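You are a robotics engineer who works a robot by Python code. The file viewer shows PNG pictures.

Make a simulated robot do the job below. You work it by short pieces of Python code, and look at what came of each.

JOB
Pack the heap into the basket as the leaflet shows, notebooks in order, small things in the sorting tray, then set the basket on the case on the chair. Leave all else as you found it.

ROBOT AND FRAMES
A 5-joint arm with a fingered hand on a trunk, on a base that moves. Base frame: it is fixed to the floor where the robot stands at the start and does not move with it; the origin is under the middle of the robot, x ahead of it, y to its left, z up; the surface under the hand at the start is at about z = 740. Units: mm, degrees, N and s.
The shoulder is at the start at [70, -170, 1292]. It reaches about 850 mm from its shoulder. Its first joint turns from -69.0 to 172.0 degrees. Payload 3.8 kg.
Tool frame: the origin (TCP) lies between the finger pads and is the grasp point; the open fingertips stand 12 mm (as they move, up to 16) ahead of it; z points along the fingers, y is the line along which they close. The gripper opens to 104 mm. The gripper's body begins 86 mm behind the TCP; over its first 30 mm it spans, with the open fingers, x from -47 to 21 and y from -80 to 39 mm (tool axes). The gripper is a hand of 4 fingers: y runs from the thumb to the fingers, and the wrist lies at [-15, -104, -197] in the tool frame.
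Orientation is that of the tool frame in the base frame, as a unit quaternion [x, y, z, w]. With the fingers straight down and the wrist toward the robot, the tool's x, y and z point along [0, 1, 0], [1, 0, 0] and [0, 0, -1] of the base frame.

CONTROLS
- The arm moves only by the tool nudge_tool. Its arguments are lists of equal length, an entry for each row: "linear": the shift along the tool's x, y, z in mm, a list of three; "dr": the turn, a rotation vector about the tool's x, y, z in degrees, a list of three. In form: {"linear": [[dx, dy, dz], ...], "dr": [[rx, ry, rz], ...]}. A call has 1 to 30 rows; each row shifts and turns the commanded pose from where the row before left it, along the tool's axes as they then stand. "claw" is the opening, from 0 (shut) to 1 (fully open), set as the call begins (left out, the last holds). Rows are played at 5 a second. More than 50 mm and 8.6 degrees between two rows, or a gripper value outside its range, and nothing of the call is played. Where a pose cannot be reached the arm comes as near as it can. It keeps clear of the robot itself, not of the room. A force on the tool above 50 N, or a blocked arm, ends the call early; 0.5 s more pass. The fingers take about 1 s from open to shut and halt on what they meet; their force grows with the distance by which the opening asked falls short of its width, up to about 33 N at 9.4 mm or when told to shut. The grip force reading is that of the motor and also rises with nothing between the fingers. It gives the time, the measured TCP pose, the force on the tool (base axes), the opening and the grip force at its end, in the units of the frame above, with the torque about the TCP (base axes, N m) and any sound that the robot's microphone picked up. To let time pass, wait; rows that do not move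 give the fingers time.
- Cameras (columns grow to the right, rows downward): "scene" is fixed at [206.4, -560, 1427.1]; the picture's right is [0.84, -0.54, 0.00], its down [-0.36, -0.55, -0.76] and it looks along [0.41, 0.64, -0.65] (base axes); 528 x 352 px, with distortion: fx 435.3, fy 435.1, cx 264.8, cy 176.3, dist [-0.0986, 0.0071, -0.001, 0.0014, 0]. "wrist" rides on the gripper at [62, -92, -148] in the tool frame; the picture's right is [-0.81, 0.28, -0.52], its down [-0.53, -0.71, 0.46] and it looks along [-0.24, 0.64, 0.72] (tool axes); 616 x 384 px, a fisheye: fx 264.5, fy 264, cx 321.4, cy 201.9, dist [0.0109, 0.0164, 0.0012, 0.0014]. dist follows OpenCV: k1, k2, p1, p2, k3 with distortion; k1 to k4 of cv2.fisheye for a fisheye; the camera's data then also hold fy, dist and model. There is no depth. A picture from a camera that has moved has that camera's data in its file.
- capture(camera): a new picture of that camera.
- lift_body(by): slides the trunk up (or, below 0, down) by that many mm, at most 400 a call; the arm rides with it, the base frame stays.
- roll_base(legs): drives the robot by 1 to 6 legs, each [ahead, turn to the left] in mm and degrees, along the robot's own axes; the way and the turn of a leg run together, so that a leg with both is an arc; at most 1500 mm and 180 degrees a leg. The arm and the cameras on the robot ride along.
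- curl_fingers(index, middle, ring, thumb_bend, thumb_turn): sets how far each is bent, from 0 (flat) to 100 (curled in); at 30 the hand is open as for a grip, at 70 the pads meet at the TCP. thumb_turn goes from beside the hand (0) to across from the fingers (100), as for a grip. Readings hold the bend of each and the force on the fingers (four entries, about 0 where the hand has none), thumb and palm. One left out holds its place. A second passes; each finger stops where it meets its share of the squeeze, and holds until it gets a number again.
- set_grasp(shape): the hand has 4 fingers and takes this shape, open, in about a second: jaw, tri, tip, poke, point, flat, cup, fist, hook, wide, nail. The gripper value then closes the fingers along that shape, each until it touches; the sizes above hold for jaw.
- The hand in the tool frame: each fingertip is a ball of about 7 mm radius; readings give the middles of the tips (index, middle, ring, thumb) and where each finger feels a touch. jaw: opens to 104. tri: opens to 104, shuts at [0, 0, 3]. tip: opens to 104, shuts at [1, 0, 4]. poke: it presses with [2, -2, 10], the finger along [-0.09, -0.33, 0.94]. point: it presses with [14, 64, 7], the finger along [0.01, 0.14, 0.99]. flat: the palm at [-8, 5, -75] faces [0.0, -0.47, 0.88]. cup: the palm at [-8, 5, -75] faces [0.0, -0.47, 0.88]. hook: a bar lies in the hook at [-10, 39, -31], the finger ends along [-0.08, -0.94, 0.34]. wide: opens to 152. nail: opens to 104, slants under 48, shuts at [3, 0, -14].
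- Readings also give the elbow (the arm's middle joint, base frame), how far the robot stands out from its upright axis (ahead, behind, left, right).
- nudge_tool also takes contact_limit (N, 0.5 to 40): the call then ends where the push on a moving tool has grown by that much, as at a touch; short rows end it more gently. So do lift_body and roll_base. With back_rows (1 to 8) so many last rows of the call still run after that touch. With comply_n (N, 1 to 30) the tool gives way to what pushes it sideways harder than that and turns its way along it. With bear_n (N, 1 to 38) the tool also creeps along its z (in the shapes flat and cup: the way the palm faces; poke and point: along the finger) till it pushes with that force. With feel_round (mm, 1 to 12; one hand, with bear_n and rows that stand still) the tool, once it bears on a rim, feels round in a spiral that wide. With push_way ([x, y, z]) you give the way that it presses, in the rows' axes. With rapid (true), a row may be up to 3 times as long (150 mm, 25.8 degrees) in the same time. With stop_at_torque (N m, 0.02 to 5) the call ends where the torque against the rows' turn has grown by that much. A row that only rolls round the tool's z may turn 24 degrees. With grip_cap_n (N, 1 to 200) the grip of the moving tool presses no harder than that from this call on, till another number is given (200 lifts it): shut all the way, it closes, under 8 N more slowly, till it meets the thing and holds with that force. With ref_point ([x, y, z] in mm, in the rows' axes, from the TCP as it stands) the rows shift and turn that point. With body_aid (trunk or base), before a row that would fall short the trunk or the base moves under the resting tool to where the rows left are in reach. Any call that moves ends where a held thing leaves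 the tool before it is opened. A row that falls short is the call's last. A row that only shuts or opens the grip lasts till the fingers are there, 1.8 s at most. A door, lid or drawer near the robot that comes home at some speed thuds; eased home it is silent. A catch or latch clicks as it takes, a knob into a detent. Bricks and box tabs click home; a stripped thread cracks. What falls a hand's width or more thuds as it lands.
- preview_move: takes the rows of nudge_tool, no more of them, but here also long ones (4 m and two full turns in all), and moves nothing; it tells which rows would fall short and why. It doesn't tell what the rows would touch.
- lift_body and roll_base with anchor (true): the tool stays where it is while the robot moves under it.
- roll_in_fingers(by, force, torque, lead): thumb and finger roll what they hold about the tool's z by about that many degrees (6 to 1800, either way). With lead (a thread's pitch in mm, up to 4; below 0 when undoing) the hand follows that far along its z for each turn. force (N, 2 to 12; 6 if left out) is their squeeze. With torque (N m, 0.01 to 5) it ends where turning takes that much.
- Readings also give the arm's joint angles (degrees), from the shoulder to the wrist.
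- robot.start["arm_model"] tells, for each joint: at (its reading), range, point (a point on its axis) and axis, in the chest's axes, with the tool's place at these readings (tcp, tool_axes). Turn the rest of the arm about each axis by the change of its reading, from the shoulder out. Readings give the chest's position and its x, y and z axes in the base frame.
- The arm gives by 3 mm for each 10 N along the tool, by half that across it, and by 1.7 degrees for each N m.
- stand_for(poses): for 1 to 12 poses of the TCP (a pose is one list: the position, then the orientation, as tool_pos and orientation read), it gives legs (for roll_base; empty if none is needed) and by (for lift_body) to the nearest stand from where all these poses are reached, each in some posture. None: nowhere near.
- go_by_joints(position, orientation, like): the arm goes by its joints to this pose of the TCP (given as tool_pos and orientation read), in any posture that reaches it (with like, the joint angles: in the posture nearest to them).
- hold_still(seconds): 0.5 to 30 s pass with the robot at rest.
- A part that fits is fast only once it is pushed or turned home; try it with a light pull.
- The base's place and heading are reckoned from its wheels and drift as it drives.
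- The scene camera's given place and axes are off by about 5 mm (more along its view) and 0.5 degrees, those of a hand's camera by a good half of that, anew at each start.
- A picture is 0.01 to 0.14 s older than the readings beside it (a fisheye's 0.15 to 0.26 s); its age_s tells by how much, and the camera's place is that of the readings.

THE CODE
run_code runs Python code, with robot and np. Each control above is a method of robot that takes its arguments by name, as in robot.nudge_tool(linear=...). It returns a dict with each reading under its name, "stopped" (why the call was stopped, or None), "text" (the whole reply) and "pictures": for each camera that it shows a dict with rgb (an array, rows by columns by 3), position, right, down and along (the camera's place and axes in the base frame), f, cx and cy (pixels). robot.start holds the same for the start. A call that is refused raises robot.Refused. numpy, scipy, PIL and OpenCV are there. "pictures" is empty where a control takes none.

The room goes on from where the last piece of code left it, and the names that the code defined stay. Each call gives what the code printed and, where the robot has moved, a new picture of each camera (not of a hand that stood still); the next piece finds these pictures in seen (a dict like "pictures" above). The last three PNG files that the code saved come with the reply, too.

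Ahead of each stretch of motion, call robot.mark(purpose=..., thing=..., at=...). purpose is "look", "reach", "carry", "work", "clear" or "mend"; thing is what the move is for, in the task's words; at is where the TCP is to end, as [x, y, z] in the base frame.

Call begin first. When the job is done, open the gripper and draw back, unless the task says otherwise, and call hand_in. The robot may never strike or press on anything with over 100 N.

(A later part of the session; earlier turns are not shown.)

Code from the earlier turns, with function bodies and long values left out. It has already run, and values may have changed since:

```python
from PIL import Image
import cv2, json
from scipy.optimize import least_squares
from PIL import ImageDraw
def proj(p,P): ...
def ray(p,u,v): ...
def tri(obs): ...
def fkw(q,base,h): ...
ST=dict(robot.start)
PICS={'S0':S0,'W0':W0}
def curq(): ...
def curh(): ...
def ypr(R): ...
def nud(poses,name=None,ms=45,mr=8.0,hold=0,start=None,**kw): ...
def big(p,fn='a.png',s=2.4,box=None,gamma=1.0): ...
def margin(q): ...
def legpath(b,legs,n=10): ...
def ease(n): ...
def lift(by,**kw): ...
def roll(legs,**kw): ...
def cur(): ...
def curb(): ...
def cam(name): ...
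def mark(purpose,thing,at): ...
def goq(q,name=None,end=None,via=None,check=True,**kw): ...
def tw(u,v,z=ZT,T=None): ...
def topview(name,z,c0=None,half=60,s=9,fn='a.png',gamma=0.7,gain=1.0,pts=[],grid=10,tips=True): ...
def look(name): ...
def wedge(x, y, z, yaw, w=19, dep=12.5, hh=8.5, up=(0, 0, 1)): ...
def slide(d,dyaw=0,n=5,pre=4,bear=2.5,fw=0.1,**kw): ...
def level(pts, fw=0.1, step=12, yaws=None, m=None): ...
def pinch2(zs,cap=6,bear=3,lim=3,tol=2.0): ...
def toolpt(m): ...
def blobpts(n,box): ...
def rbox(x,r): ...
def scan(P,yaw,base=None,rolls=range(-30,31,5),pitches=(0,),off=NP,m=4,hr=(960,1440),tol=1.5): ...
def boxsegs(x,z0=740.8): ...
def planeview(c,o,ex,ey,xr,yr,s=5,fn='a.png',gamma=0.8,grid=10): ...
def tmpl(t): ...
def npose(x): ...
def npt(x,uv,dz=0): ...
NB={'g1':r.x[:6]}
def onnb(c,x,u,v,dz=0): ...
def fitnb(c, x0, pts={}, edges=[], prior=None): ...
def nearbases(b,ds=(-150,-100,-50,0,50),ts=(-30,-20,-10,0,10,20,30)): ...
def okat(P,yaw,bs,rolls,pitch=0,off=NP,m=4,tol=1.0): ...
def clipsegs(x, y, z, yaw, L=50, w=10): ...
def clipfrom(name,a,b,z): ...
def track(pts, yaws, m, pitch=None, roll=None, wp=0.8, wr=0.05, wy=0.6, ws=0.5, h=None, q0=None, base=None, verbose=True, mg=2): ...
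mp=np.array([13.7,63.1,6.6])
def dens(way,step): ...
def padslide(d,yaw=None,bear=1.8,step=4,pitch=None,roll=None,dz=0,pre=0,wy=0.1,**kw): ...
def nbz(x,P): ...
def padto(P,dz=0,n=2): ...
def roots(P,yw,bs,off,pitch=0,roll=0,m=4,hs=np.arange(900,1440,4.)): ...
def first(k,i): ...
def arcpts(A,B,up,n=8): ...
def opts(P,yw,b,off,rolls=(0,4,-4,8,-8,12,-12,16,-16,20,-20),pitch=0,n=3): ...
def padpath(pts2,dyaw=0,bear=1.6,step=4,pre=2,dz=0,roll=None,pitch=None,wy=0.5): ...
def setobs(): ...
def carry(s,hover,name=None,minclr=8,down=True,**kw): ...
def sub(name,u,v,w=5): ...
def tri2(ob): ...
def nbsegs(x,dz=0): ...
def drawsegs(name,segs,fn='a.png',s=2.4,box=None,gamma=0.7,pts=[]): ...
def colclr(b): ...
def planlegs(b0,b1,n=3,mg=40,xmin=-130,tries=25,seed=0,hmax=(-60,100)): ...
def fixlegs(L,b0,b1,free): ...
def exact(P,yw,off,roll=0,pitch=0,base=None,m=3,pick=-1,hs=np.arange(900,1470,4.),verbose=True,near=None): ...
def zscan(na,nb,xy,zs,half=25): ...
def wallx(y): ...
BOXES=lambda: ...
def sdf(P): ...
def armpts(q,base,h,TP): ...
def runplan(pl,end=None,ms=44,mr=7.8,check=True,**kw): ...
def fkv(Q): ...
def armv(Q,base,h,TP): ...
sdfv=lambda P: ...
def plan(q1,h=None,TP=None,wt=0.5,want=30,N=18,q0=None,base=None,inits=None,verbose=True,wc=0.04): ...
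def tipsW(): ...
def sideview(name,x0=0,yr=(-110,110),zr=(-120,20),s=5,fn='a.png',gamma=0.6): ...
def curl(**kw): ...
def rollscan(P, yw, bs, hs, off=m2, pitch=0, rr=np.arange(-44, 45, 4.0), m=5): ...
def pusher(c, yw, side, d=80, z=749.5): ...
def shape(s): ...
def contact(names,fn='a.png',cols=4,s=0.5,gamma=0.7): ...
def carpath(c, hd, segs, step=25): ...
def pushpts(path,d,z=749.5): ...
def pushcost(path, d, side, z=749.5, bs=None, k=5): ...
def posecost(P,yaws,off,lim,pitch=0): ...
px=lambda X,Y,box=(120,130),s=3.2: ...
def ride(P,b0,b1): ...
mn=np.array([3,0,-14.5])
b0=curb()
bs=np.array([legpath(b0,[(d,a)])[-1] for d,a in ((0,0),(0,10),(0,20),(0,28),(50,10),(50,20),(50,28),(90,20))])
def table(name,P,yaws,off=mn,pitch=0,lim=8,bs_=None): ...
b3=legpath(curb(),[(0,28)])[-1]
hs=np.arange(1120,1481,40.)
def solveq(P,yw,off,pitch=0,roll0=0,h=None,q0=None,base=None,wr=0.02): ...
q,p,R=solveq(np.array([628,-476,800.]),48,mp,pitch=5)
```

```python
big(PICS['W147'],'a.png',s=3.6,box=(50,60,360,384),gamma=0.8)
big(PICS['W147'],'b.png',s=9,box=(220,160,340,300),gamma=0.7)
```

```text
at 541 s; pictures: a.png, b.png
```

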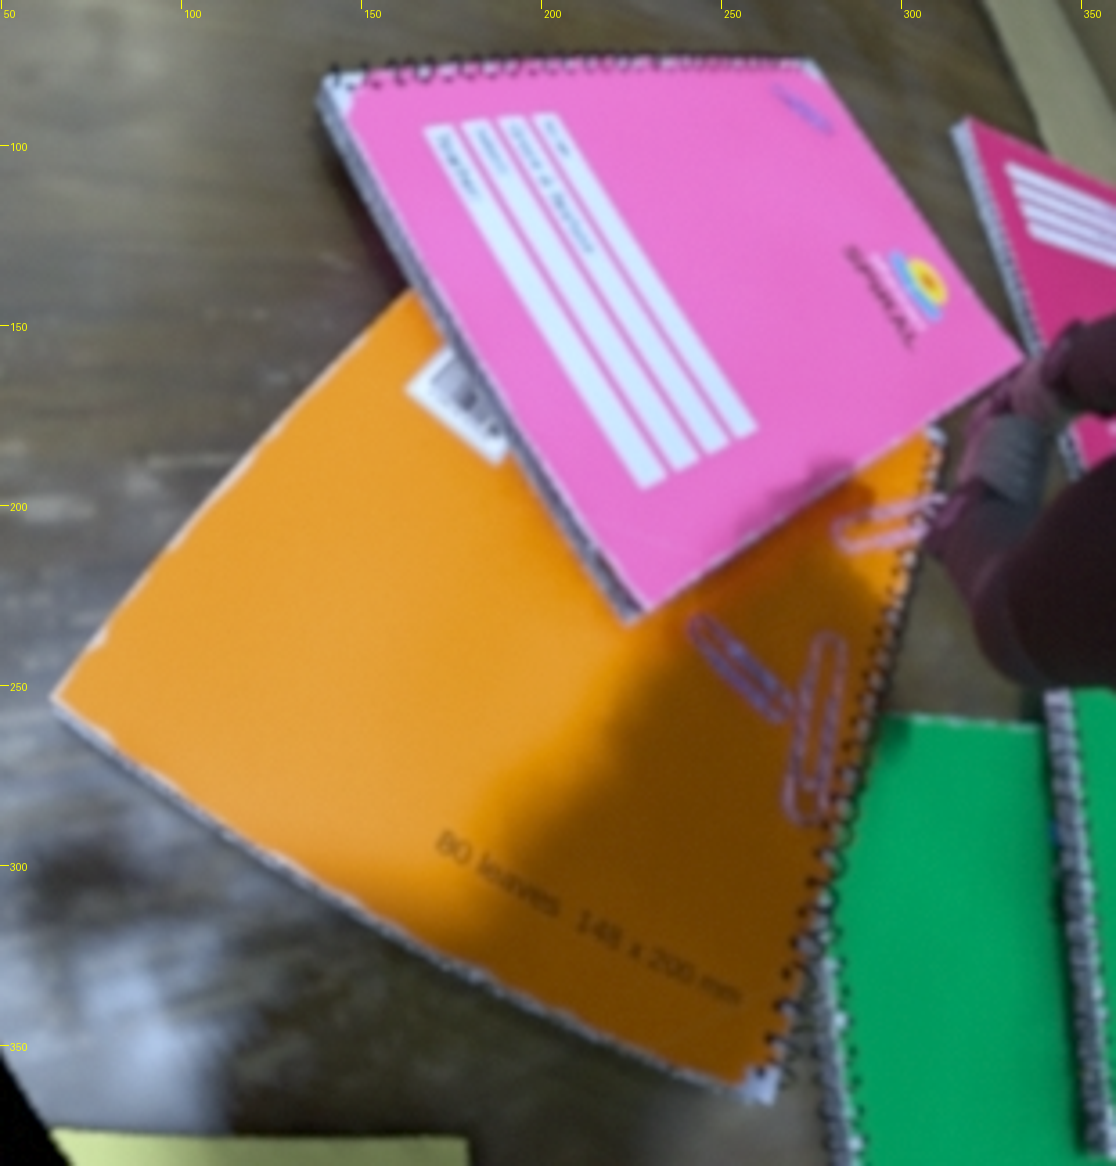

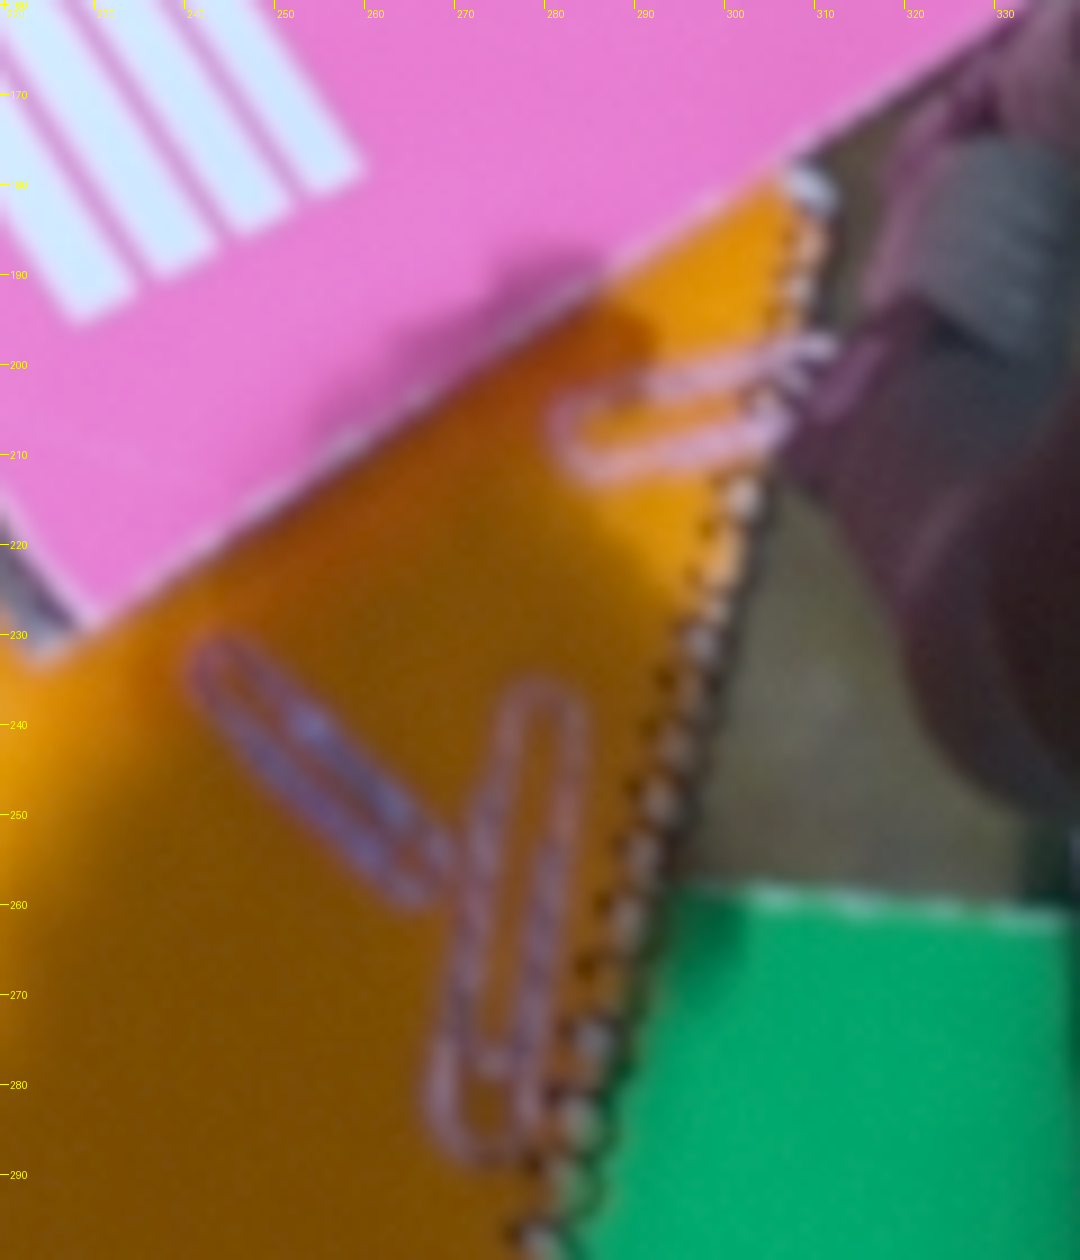

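```python
c=cam('W147');P=lambda X,Y:px(X,Y,(50,60),3.6);Pb=lambda X,Y:px(X,Y,(220,160),9)
xp=fitnb(c,np.array([489,-368,755,-63,0,0.]),pts={'BL':P(325,78),'TL':P(812,61),'TR':P(1024,355),'BR':P(648,611),'sun':P(929,281),'L1':P(555,112),'L2':P(759,429),'L3':P(645,490),'L4':P(424,128)},prior=np.array([0,0,0,0,0.02,0.02]))
xo=fitnb(c,np.array([440,-502,750,-38,0,0.]),pts={'BL':P(52,695),'BR':P(773,1101)},edges=[('L',*P(410,291)),('L',*P(230,470)),('R',*P(944,436)),('R',*P(868,720)),('B',*P(400,925))],prior=np.array([0,0,0.15,0,0.05,0.05]))
NB['pink']=xp;NB['orange']=xo
def onnbw(c,x,u,v,dz=0.5):
    o,R=npose(x);d=ray(c,u,v);n=R[:,2];return c['position']+d*(((o+n*dz)-c['position'])@n)/(d@n)
for nm,x,a,b in (('P1',xo,Pb(555,440),Pb(830,375)),('P2',xo,Pb(545,680),Pb(480,1165)),('p2',xo,Pb(200,645),Pb(440,895)),('p1',xp,P(772,87),P(832,133))):
    A=onnbw(c,x,*a);B=onnbw(c,x,*b);print(nm,A,B,'len',np.linalg.norm(A-B).round(1),'axis',np.degrees(np.arctan2(*(B-A)[[1,0]])).round())
drawsegs('W147',nbsegs(xp)+nbsegs(xo)[:4],box=(50,60,360,384),s=3.4)
```

```text
pose [ 485.9 -370.5  759.4  -63.5   -3.2    1.7] res [ 0.3  0.8  0.3  0.1 -0.2  2.2  0.4  2.6 -0.3 -1.1  0.3 -0.1  0.1 -1.3 -0.6 -0.9 -0.4 -0.3 -0.  -0.   0.  -0.  -0.1  0. ]
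{'TL': [670.7, -278.7, 749.0], 'TR': [735.7, -408.9, 754.4], 'BR': [550.9, -500.7, 764.8], 'BL': [485.9, -370.5, 759.4]}
pose [ 438.1 -506.5  758.8  -39.9   -4.5    1.1] res [-0.4 -0.2 -0.1 -0.6 -0.  -0.7 -0.  -0.1  0.5 -0.  -0.   1.3 -0.  -0.2  0.1]
{'TL': [570.6, -348.6, 744.0], 'TR': [682.3, -441.9, 749.2], 'BR': [549.9, -599.7, 764.0], 'BL': [438.1, -506.5, 758.8]}
P1 [ 618.6 -478.3  753.7] [ 668.  -469.3  752.1] len 50.2 axis 10.0
P2 [ 606.7 -504.5  756. ] [ 580.3 -548.5  759.9] len 51.4 axis -121.0
p2 [ 567.3 -498.5  756.3] [ 585.5 -524.   757.9] len 31.4 axis -54.0
p1 [ 641.  -308.6  752. ] [ 666.4 -321.2  752. ] len 28.4 axis -27.0
at 541 s; pictures: a.png
```

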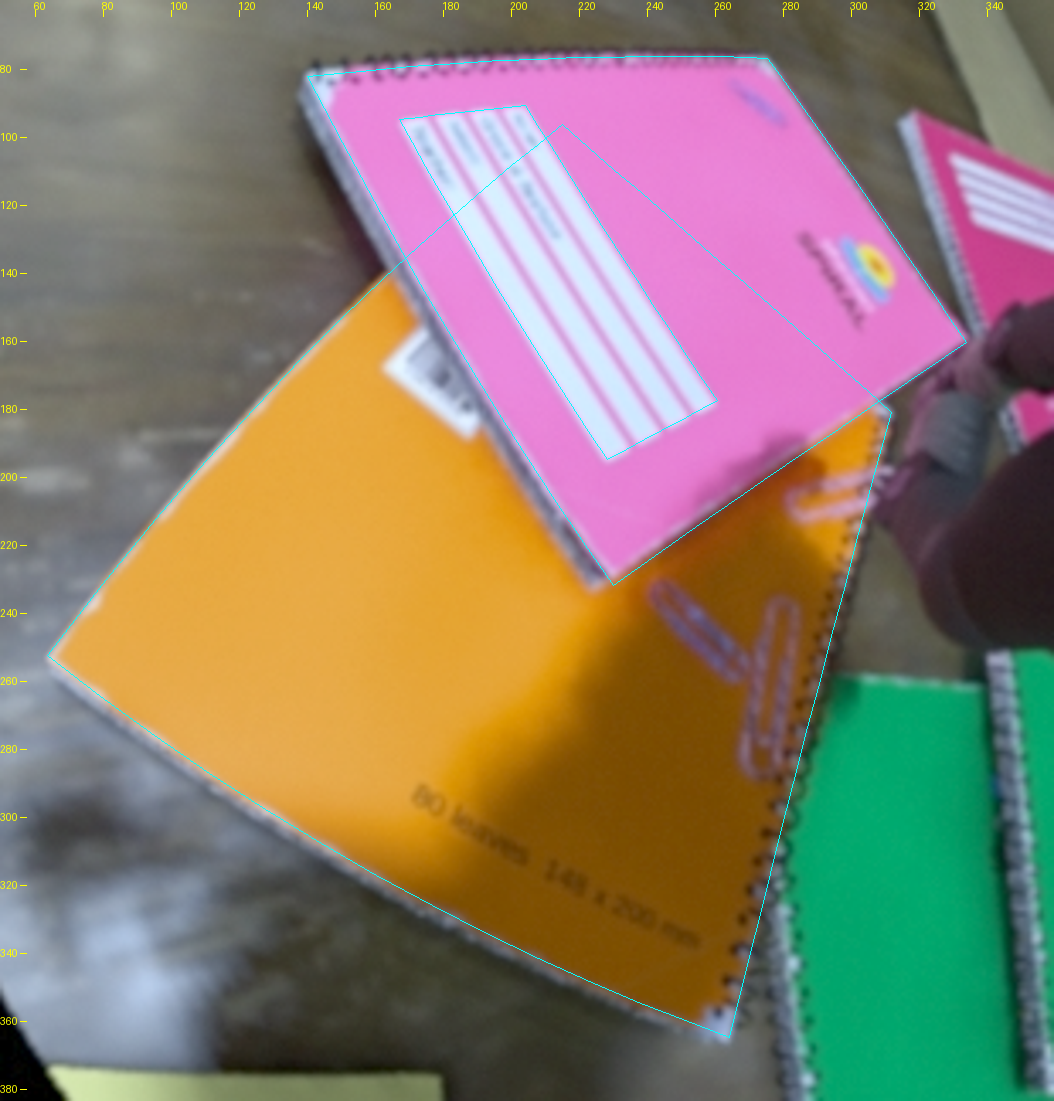

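```python
P0=toolpt(mp);Pt=np.array([628.5,-477.3,772.])
ps,Q=track([P0+(Pt-P0)*0.5,Pt],[54,60],mp,pitch=5,roll=0,wr=0.01,wp=1,wy=1)
r=nud(ps);print(toolpt(mp))
r=lift(-11,contact_limit=1.2);print(toolpt(mp),ST['fingertips'][0])
look('W148');topview('W148',756,c0=(635,-480),half=50,s=9,tips=False,pts=[toolpt(mp)]);None
```

```text
0 q [-30.  43.  85. -17.  29.] ypr [ 54.1   5.1 -18.2] err 0.01
   1 q [-28.  41.  80. -12.  21.] ypr [ 59.9   4.9 -22.4] err 0.01
t 542.1 p [ 605.1 -538.7  779. ] ypr [ 59.8   4.8 -22.4] q [-28.2  40.7  80.2 -11.7  20.6] h 1378.6 base [  23.9 -505.8   54.2] F [0.2, -0.6, -0.1] M [-0.01, 0.0, 0.0] w 0.1 gf 0.0 ff [0.1, 0.0, 0.0, 0.0, 0.0, 0.0] stop None
    ["joints allow a turn about the tool's z of: [0.0, 0.0]", 'stops so far: 1, the hardest at 54 N']
[ 628.5 -478.4  773. ]
t 543.4 p [ 606.2 -538.7  766.7] ypr [ 59.6   5.  -22.3] q [-28.1  40.7  80.  -11.6  20.8] h 1367.6 base [  23.2 -506.    54.2] F [-0.5, -0.2, 0.4] M [0.0, 0.02, -0.02] w 0.1 gf 0.0 ff [0.0, 0.0, 0.0, 0.0, 0.0, 0.0] stop None
    ['stops so far: 1, the hardest at 54 N']
[ 629.8 -478.5  760.9] [13.9, 63.1, 0.2]
at 544 s; pictures: scene, wrist, a.png
```

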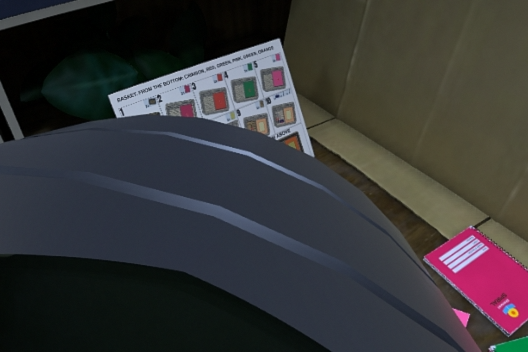

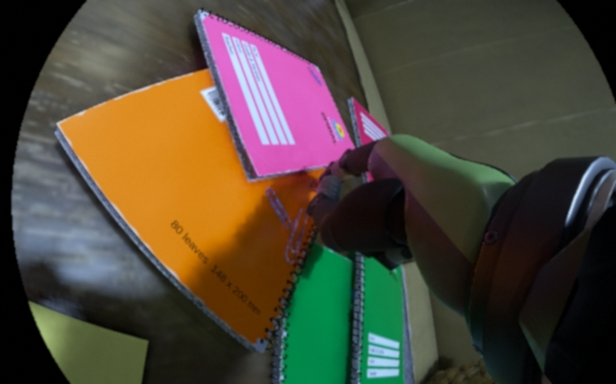

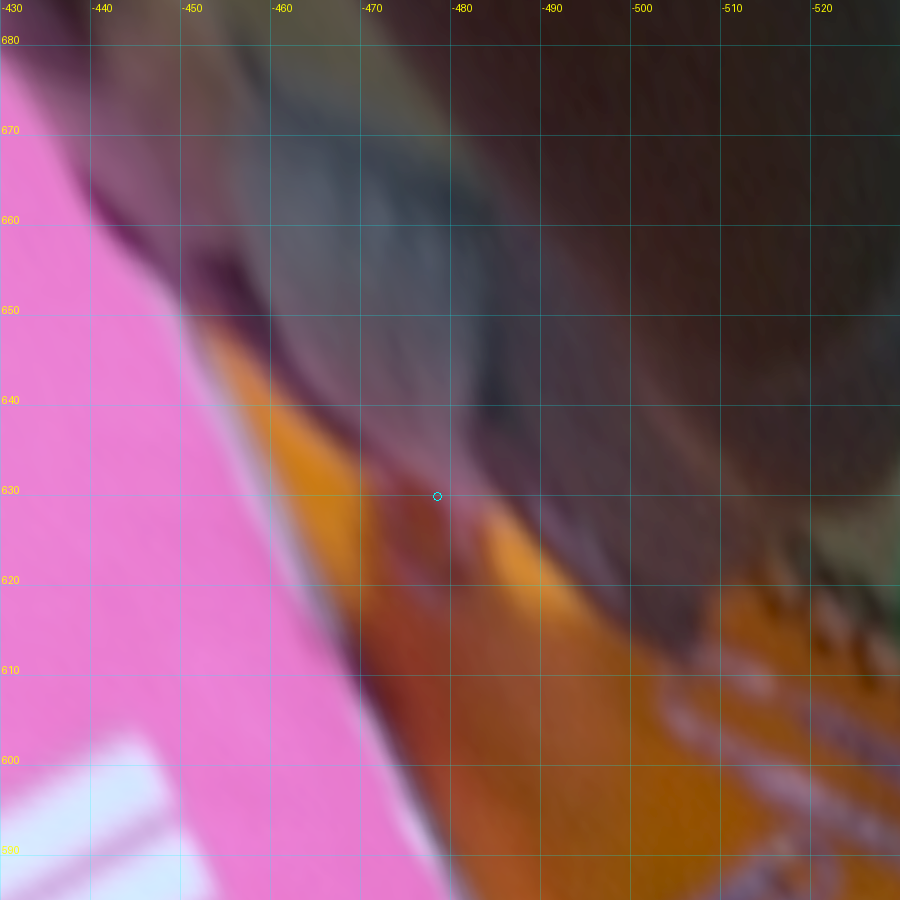

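```python
mpc=np.array([13.8,63.0,0.2])
r=lift(-10,contact_limit=1.2);print(toolpt(mpc),ST['finger forces'])
def padpath2(pts2,dyaw=0,bear=1.6,step=4,pre=2,dz=0,nmin=1,wy=0.5,pitch=5,**kw):
    P0=toolpt(mpc);e=ypr(cur()[1]);way=np.array([P0[:2]]+list(pts2));L=np.linalg.norm(np.diff(way,axis=0),axis=1).sum()
    n=max(nmin,int(np.ceil(L/step)),int(np.ceil(abs(dyaw)/4)));d=dens(way,L/n*1.0001+1e-6);n=len(d);t=np.arange(1,n+1)/n;pts=np.c_[d,P0[2]+dz*t]
    ps,Q=track(pts,e[0]+dyaw*t,mpc,pitch=pitch,roll=0,wp=0.4,wr=0.02,wy=wy)
    r=nud([cur()]*pre+ps,bear_n=bear,hold=1,**kw);print(toolpt(mpc));return r
if r['stopped']:
    mark('work','large pink paper clip',[575,-515,765])
    P0=toolpt(mpc);r=padpath2([P0[:2]+[2.0,-2.5]],dyaw=-42)
look('W149');topview('W149',755,c0=(635,-480),half=50,s=9,tips=False,pts=[toolpt(mpc)]);None
```

```text
t 545.2 p [ 606.6 -538.2  760.8] ypr [ 59.6   5.  -22.3] q [-28.5  41.2  80.8 -12.1  21.3] h 1359.4 base [  24.9 -505.9   54.2] F [-0.3, -0.1, -0.3] M [-0.01, 0.03, -0.01] w 96.1 gf 0.0 ff [0.1, 0.1, 0.1, 0.0, 0.0, 0.0] stop the force on the tool changed by as much as was asked; the commanded pose is now the measured one
    ['stops so far: 1, the hardest at 54 N', 'stopped: the force on the tool changed by as much as was asked; the commanded pose is now the measured one']
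[ 627.7 -477.3  760.9] [0.1, 0.1, 0.1, 0.0, 0.0, 0.0]
   0 q [-28.  41.  82. -14.  25.] ypr [ 55.8   5.1 -19.8] err 0.0
   3 q [-28.  40.  84. -20.  37.] ypr [ 44.3   5.2 -12.5] err 0.0
   6 q [-28.  39.  85. -23.  50.] ypr [32.8  5.3 -4.3] err 0.0
   9 q [-28.  39.  85. -23.  63.] ypr [21.4  4.6  5.1] err 0.0
   10 q [-28.  38.  85. -23.  68.] ypr [17.7  4.1  8.3] err 0.0
t 548.5 p [ 573.2 -511.   753.2] ypr [17.7  4.1  8.4] q [-27.9  38.1  84.3 -23.1  67.4] h 1359.1 base [  23.3 -506.2   54.2] F [-1.3, -0.6, 0.7] M [-0.03, -0.09, -0.05] w 96.1 gf 0.2 ff [1.9, 0.1, 0.0, 0.0, 0.0, 0.1] stop None
    ['touch: [[12.4, 62.5, 4.8], -, -, -]', "joints allow a turn about the tool's z of: [0.0, 0.0]", 'stops so far: 1, the hardest at 54 N']
[ 628.8 -479.   759.5]
at 549 s; pictures: scene, wrist, a.png
```

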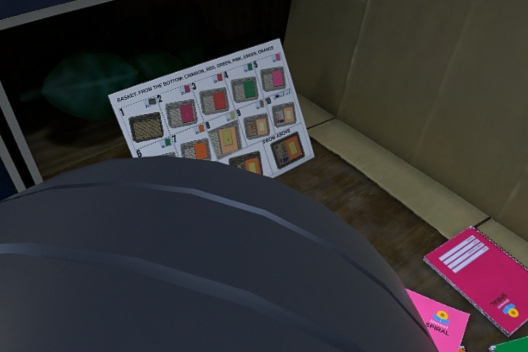

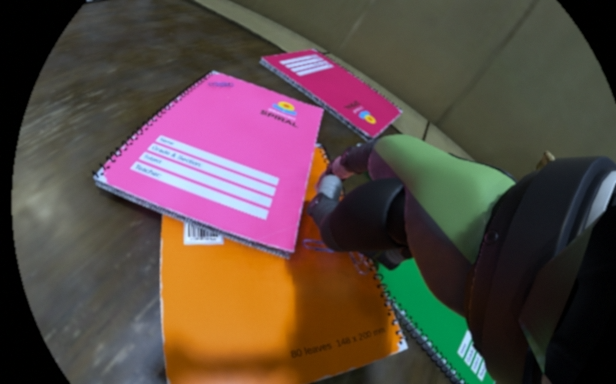

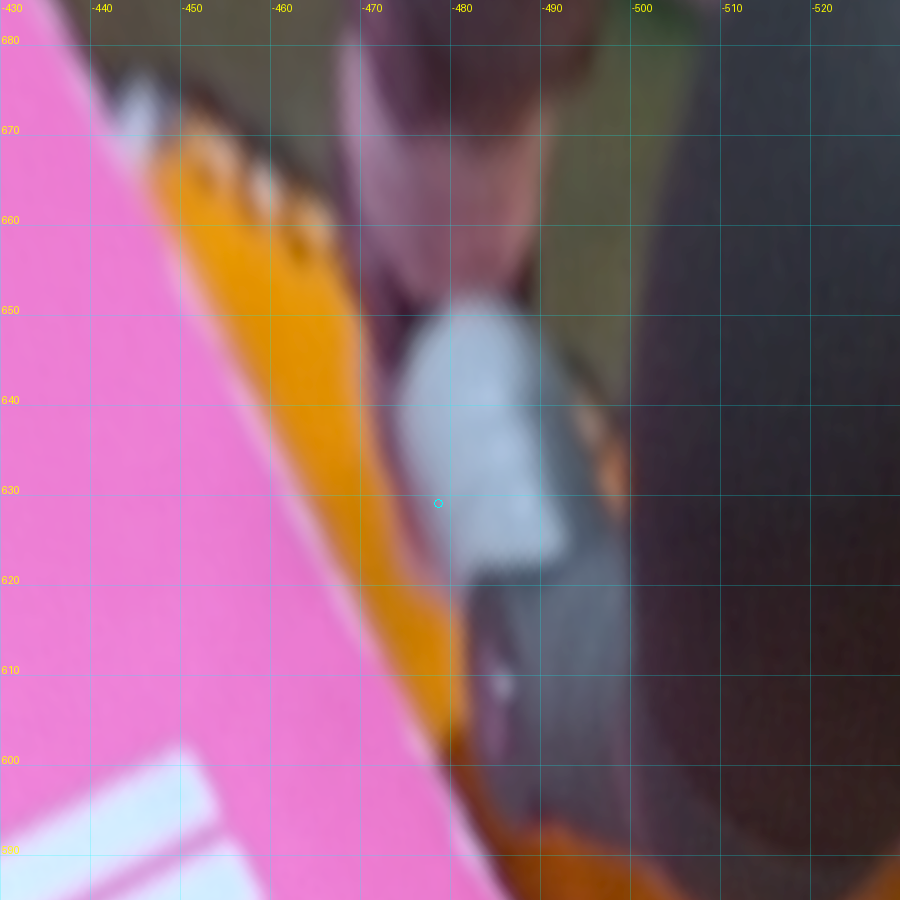

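```python
def crop(name,uv,fn,half=22,s=14,gamma=0.7):
    big(PICS[name],fn,s=s,box=(int(uv[0])-half,int(uv[1])-half,int(uv[0])+half,int(uv[1])+half),gamma=gamma)
def crops(items,fn='a.png',half=16,s=10,gamma=0.7):
    ims=[]
    for name,uv in items:
        b=(int(uv[0])-half,int(uv[1])-half,int(uv[0])+half,int(uv[1])+half);im=big(PICS[name],'tmp.jpg',s=s,box=b,gamma=gamma);d=ImageDraw.Draw(im)
        x,y=(uv[0]+.5-b[0])*s,(uv[1]+.5-b[1])*s;d.ellipse([x-4,y-4,x+4,y+4],outline='cyan');d.text((40,im.height-12),name,fill='cyan');ims.append(im)
    W=ims[0].width;cols=min(4,len(ims));o=Image.new('RGB',(W*cols,W*((len(ims)+cols-1)//cols)))
    for i,im in enumerate(ims): o.paste(im,((i%cols)*W,(i//cols)*W))
    o.save(fn)
it=[('W147',(64,252.6)),('W148',(56.5,123)),('W147',(264.2,365.3)),('W148',(262,352)),('W149',(408,348)),('W147',(229.5,229.2)),('W148',(257,176)),('W149',(293,252))]
crops(it)
print(tri([(cam(n),*uv) for n,uv in it[:2]]));print(tri([(cam(n),*uv) for n,uv in it[2:5]]));print(tri([(cam(n),*uv) for n,uv in it[5:]]))
```

```text
(array([ 438.5, -507.3,  762.1]), [array([-0.2,  0. ]), array([0.3, 0.1])])
(array([ 547.6, -599.7,  767.5]), [array([0.3, 0.9]), array([ 0.5, -0.7]), array([-0.7,  0.1])])
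(array([ 548.6, -500.2,  769.3]), [array([0.4, 0.2]), array([ 0.2, -0.1]), array([-0.6,  0.3])])
at 549 s; pictures: a.png
```

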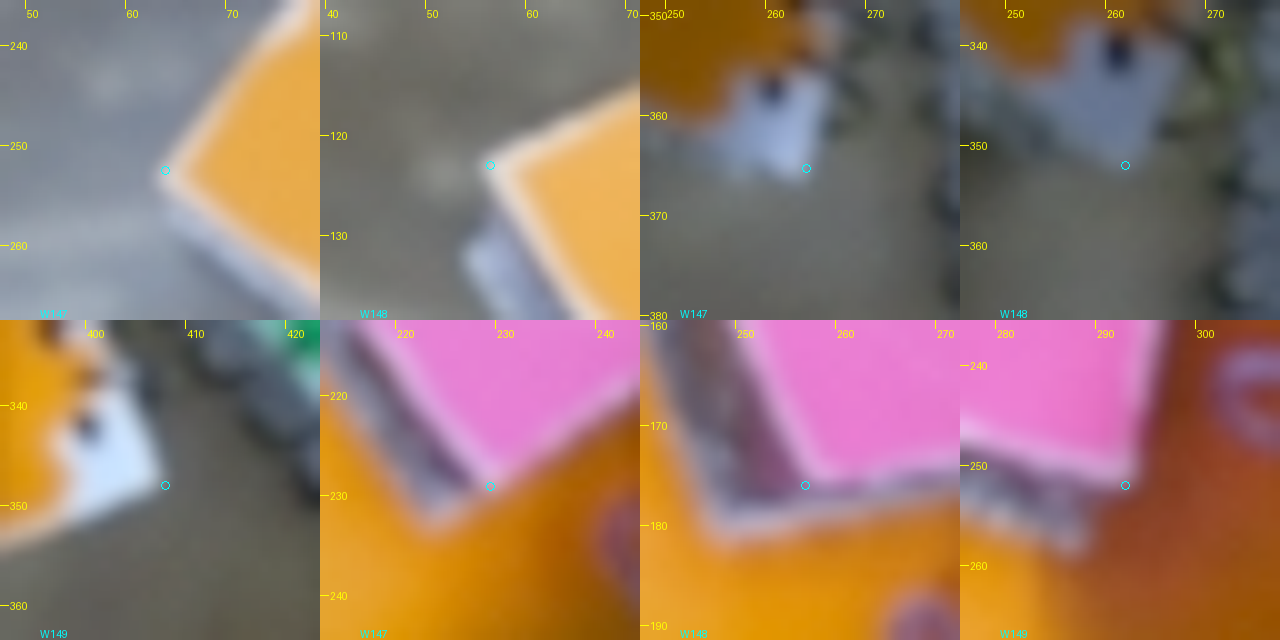

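```python
def plane(A,B,C):
    A,B,C=map(np.array,(A,B,C));n=np.cross(B-A,C-A);n=n/np.linalg.norm(n)*np.sign(n[2]);return A,n
def onpl(c,uv,pl,dz=0.5):
    d=ray(c,*uv);return c['position']+d*((pl[0]+pl[1]*dz-c['position'])@pl[1])/(d@pl[1])
def zpl(P,pl): return pl[0][2]-((P[0]-pl[0][0])*pl[1][0]+(P[1]-pl[0][1])*pl[1][1])/pl[1][2]
def plview(name,pl,c0,half=50,s=9,fn='a.png',pts=[],gamma=0.7,grid=10,lines=[]):
    c=cam(name);xr=(round(c0[0])-half,round(c0[0])+half);yr=(round(c0[1])-half,round(c0[1])+half);H=W=int(2*half*s)
    xs=xr[1]-(np.arange(H)+.5)/s;ys=yr[1]-(np.arange(W)+.5)/s;X,Y=np.broadcast_arrays(xs[:,None],ys[None,:]);Pp=np.stack([X,Y,zpl((X,Y),pl)],-1)
    uv=proj(c,Pp).astype(np.float32);o=cv2.remap(c['rgb'],uv[...,0],uv[...,1],cv2.INTER_CUBIC);im=Image.fromarray((255*(o/255.)**gamma).astype(np.uint8));d=ImageDraw.Draw(im,'RGBA')
    for x in range(int(np.ceil(xr[0]/grid))*grid,xr[1]+1,grid): r=(xr[1]-x)*s;d.line([(0,r),(W,r)],fill=(0,255,255,60));d.text((2,r-11),str(x),fill='yellow')
    for y in range(int(np.ceil(yr[0]/grid))*grid,yr[1]+1,grid): k=(yr[1]-y)*s;d.line([(k,0),(k,H)],fill=(0,255,255,60));d.text((k+2,2),str(y),fill='yellow')
    f=lambda P:((yr[1]-P[1])*s,(xr[1]-P[0])*s)
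    for P in pts: x,y=f(P);d.ellipse([x-4,y-4,x+4,y+4],outline='cyan')
    for a,b in lines: d.line([f(a),f(b)],fill='red')
    im.save(fn)
PO=plane([438.5,-507.3,761.5],[547.6,-599.7,765.5],[629,-479,753.5])
plview('W147',PO,(590,-515),half=45,s=8,fn='a.png');plview('W148',PO,(590,-515),half=45,s=8,fn='b.png');plview('W149',PO,(590,-515),half=45,s=8,fn='c.png')
print(zpl((580,-516),PO))
```

```text
757.9061280645035
at 549 s; pictures: a.png, b.png, c.png
```

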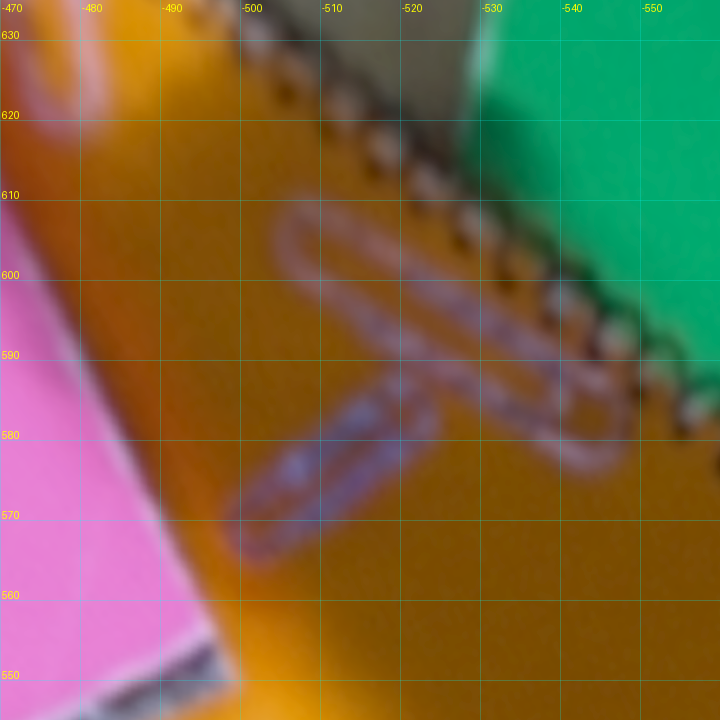

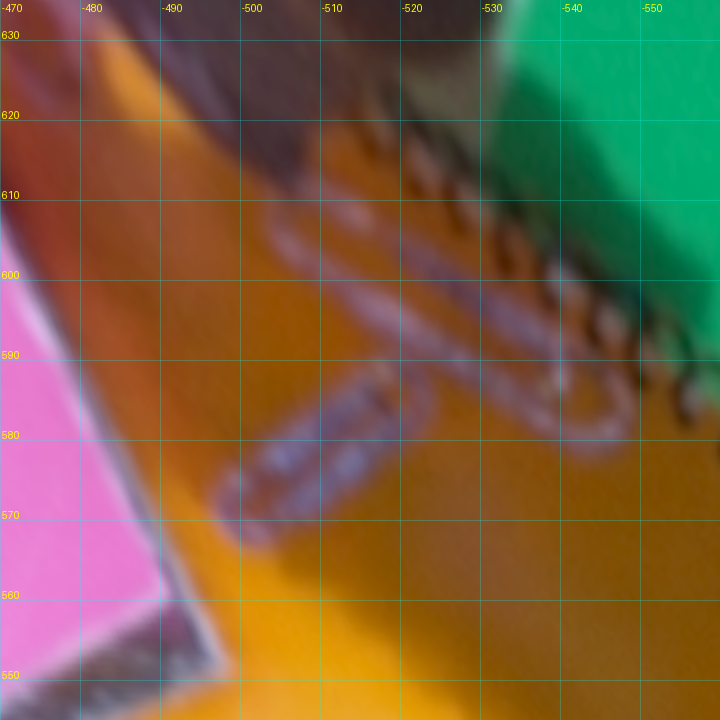

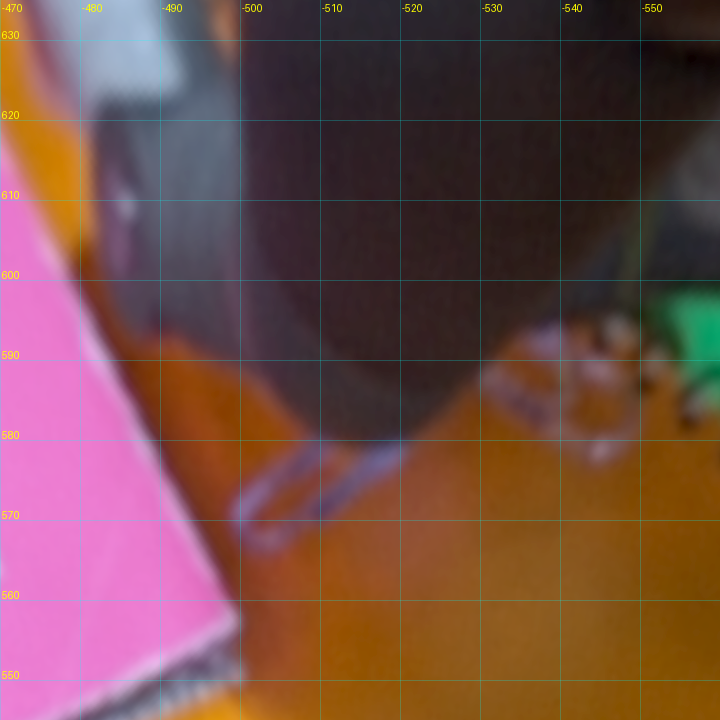

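```python
def padover(P,yw,up=9,zend=None,n=4,pitch=5):
    P0=toolpt(mpc);e=ypr(cur()[1]);P=np.array(P,float);zt=max(P0[2]+up,P[2])
    pts=[P0+[0,0,up*0.7]]+[np.r_[P0[:2]+(P[:2]-P0[:2])*t,zt+(P[2]-zt)*t**3] for t in np.array(ease(n))]
    ps,Q=track(pts,e[0]+(yw-e[0])*np.r_[0,ease(n)],mpc,pitch=pitch,roll=0,wp=0.5,wr=0.02,wy=0.5);return nud(ps)
mark('reach','purple paper clip',[525,-550,760])
r=padover([580,-514.5,771],30,up=14);print(toolpt(mpc))
r=lift(-10,contact_limit=1.2);print(toolpt(mpc),ST['finger forces'])
look('W150');plview('W150',PO,(580,-515),half=45,s=8,pts=[toolpt(mpc)])
```

```text
0 q [-30.  40.  85. -20.  70.] ypr [18.8  5.1 10.7] err 0.0
   3 q [-39.  44.  86.  -8.  70.] ypr [27.5  4.5 12.1] err 0.03
   4 q [-40.  44.  85.  -5.  69.] ypr [29.8  4.6 12.3] err 0.02
t 550.5 p [ 530.2 -557.9  763. ] ypr [29.9  4.4 12.2] q [-40.5  44.4  85.   -4.8  69.2] h 1359.1 base [  23.5 -506.3   54.2] F [0.2, 0.1, 0.1] M [-0.01, -0.03, -0.01] w 96.1 gf 0.1 ff [0.0, 0.0, 0.0, 0.0, 0.0, 0.0] stop None
    ["joints allow a turn about the tool's z of: [0.0, 0.0]", 'stops so far: 1, the hardest at 54 N']
[ 577.8 -515.   770.5]
t 552.0 p [ 532.5 -558.1  754.4] ypr [29.9  4.8 12.2] q [-40.2  44.4  84.8  -4.7  69.3] h 1349.1 base [  23.4 -504.9   54.2] F [-0.1, -0.9, 3.9] M [0.17, -0.18, -0.01] w 0.2 gf 0.0 ff [3.6, 0.1, 0.1, 0.0, 0.1, 0.0] stop the force on the tool changed by as much as was asked; the commanded pose is now the measured one
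    ['touch: [[13.5, 62.6, 4.6], -, -, -]', 'stops so far: 1, the hardest at 54 N', 'stopped: the force on the tool changed by as much as was asked; the commanded pose is now the measured one']
[ 580.  -515.2  762.4] [3.6, 0.1, 0.1, 0.0, 0.1, 0.0]
at 553 s; pictures: scene, wrist, a.png
```

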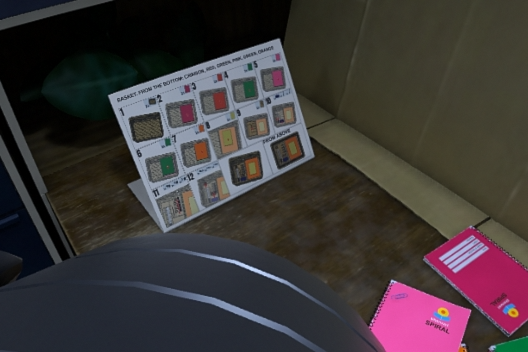

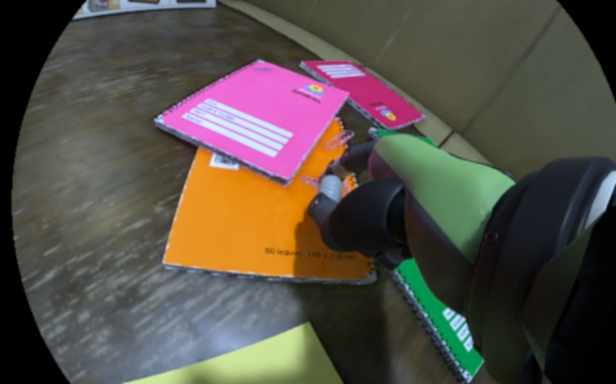

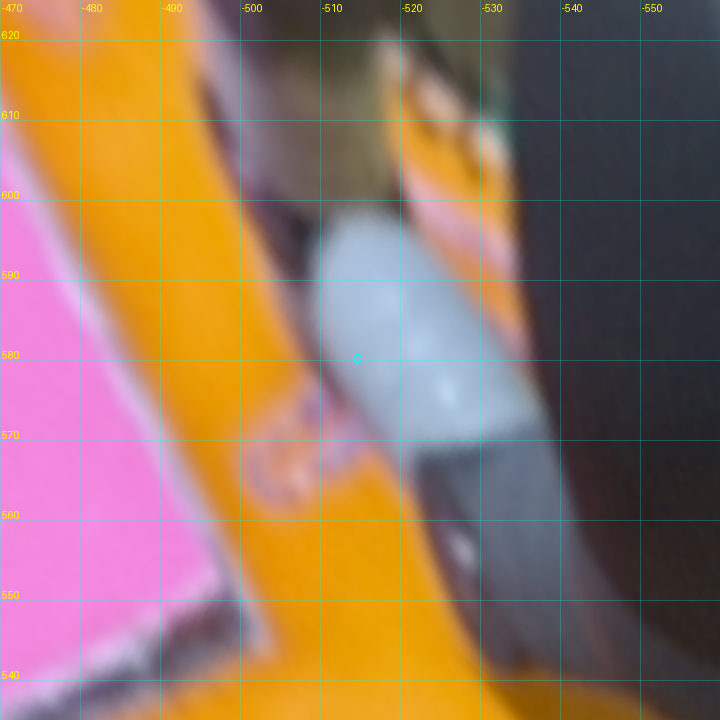

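```python
mark('work','purple paper clip',[440,-570,755])
r=padpath2([[568,-528],[548,-535],[520,-531],[468,-514]],dyaw=38,dz=-4,step=6,pre=1)
look('W151');big(PICS['W151'],'b.png',s=5,box=(220,100,420,280),gamma=0.7)
topview('W151',751,c0=(460,-510),half=45,s=9,tips=False,pts=[toolpt(mpc)]);None
```

```text
0 q [-41.  45.  84.  -3.  68.] ypr [31.8  4.8 11.4] err 0.0
   3 q [-43.  46.  84.   0.  64.] ypr [37.2  4.9  9.2] err 0.0
   6 q [-45.  46.  85.   2.  59.] ypr [42.7  4.9  6.7] err 0.01
   9 q [-47.  46.  86.   2.  53.] ypr [48.   5.   3.9] err 0.0
   12 q [-48.  46.  88.   1.  46.] ypr [53.5  5.   0.6] err 0.0
   15 q [-49.  45.  90.   1.  39.] ypr [58.9  5.  -2.8] err 0.0
   18 q [-49.  44.  92.   0.  32.] ypr [64.3  5.  -6.3] err 0.0
   20 q [-50.  43.  93.   0.  27.] ypr [67.9  5.  -8.7] err 0.0
t 557.6 p [ 456.1 -576.4  756. ] ypr [67.9  4.8 -8.6] q [-50.2  42.7  93.9  -0.5  27.4] h 1349.1 base [  22.9 -505.    54.2] F [-0.4, 0.3, 0.6] M [0.0, -0.03, -0.01] w 95.9 gf 0.0 ff [0.0, 0.0, 0.0, 0.0, 0.0, 0.0] stop None
    ["joints allow a turn about the tool's z of: [0.0, 0.0]", 'stops so far: 1, the hardest at 54 N']
[ 467.3 -512.9  759. ]
at 558 s; pictures: scene, wrist, b.png, a.png
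```

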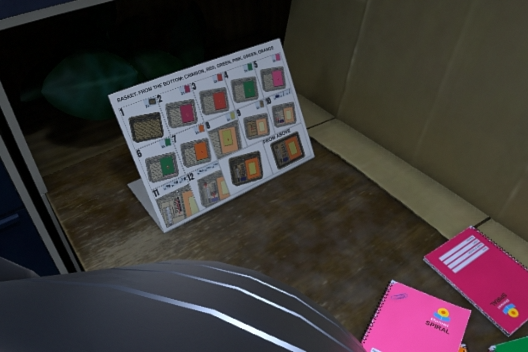

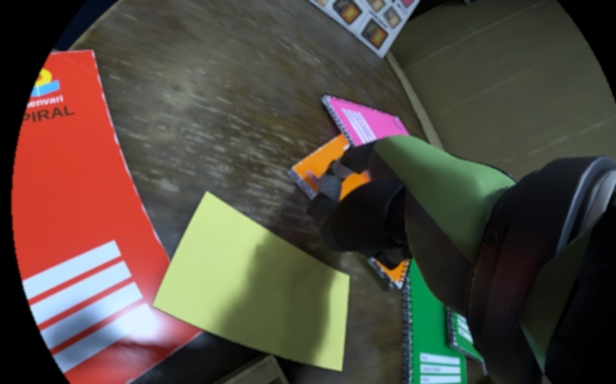

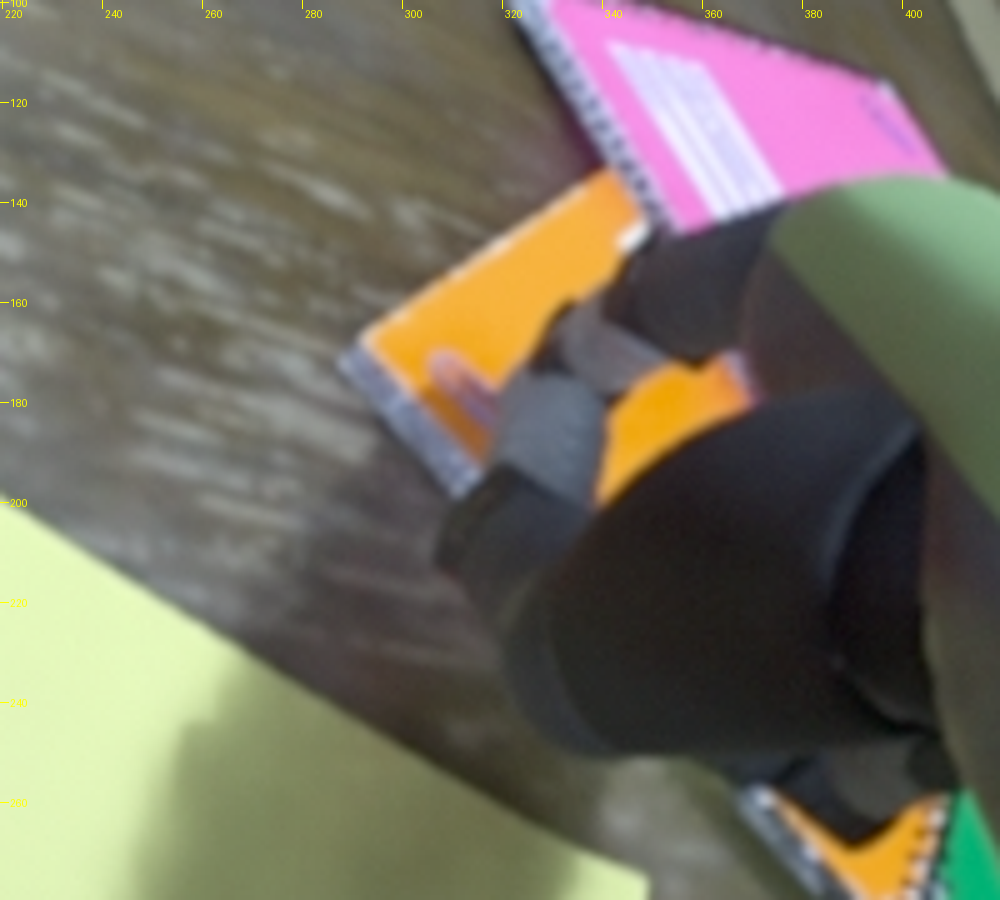

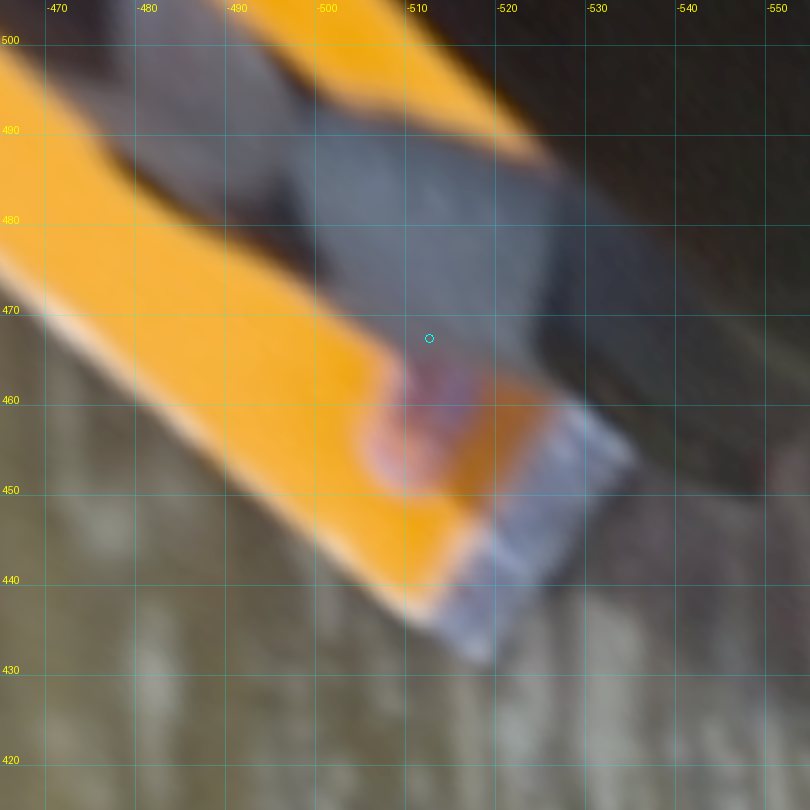

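```python
r=padpath2([[444.8,-511.8]],dyaw=8,dz=-1,step=3.5,pre=3)
look('W152');topview('W152',750.5,c0=(440,-510),half=35,s=12,tips=False,pts=[toolpt(mpc)]);print(ST['finger forces'])
```

```text
0 q [-50.  42.  94.  -0.  26.] ypr [69.   4.8 -9.1] err 0.0
   3 q [-51.  42.  94.   1.  22.] ypr [ 72.4   5.  -11.1] err 0.0
   6 q [-51.  41.  95.   2.  17.] ypr [ 75.8   5.  -13.2] err 0.0
t 560.2 p [ 445.1 -578.   752. ] ypr [ 73.8   5.4 -12.4] q [-50.6  40.9  93.7   2.   19. ] h 1349.1 base [  22.5 -505.1   54.2] F [-0.1, 0.2, 1.7] M [0.13, -0.01, -0.03] w 0.0 gf 0.0 ff [1.7, 0.1, 0.1, 0.0, 0.1, 0.0] stop None
    ['touch: [[15.5, 62.9, 6.3], -, -, -]', "out of reach, approached as far as the arm can: row 9 (row 9: the arm can't take that pose from this posture; short by 1.0 mm and 1.0 degrees)", "joints allow a turn about the tool's z of: [0.0, 0.0]", 'stops so far: 1, the hardest at 54 N']
[ 449.8 -513.7  754.8]
[1.0, 0.1, 0.0, 0.0, 0.0, 0.0]
at 561 s; pictures: scene, wrist, a.png
```

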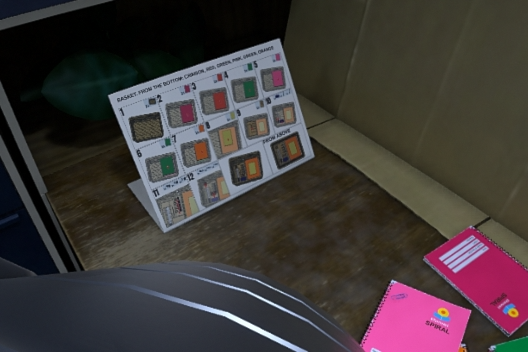

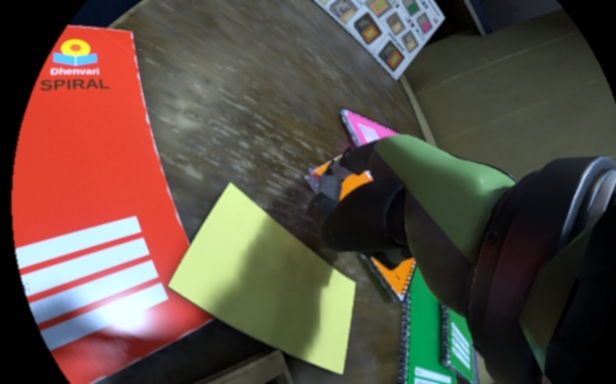

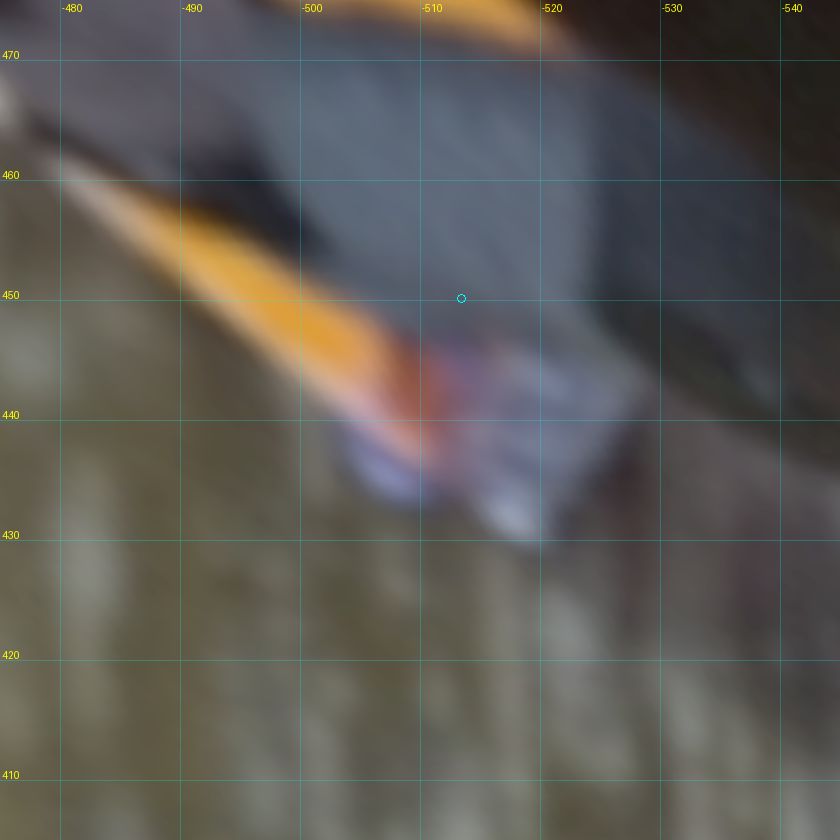

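```python
P0=toolpt(mpc);e=ypr(cur()[1]);d=np.array([-8,-1.2,-0.3])
ps,Q=track([P0+d*0.5,P0+d],[e[0]]*2,mpc,pitch=e[1],roll=e[2],wp=0.3,wr=0.05,wy=0.3)
r=nud(ps);print(toolpt(mpc))
look('W153');topview('W153',749.5,c0=(440,-510),half=35,s=12,tips=False,pts=[toolpt(mpc)],fn='b.png')
```

```text
0 q [-51.  41.  94.   2.  19.] ypr [ 73.8   5.4 -12.1] err 0.0
   1 q [-51.  40.  94.   2.  19.] ypr [ 73.8   5.4 -11.9] err 0.0
t 561.6 p [ 437.2 -578.8  752.3] ypr [ 74.    5.3 -11.8] q [-51.3  40.4  94.2   2.2  18.6] h 1349.1 base [  22.6 -505.1   54.2] F [-0.4, -0.2, 1.2] M [0.05, 0.0, 0.03] w 95.8 gf 0.0 ff [0.7, 0.0, 0.0, 0.0, 0.1, 0.0] stop None
    ['touch: [[13.6, 64.2, 6.2], -, -, -]', "joints allow a turn about the tool's z of: [0.0, 0.0]", 'stops so far: 1, the hardest at 54 N']
[ 441.7 -514.5  755.1]
at 562 s; pictures: scene, wrist, b.png
```

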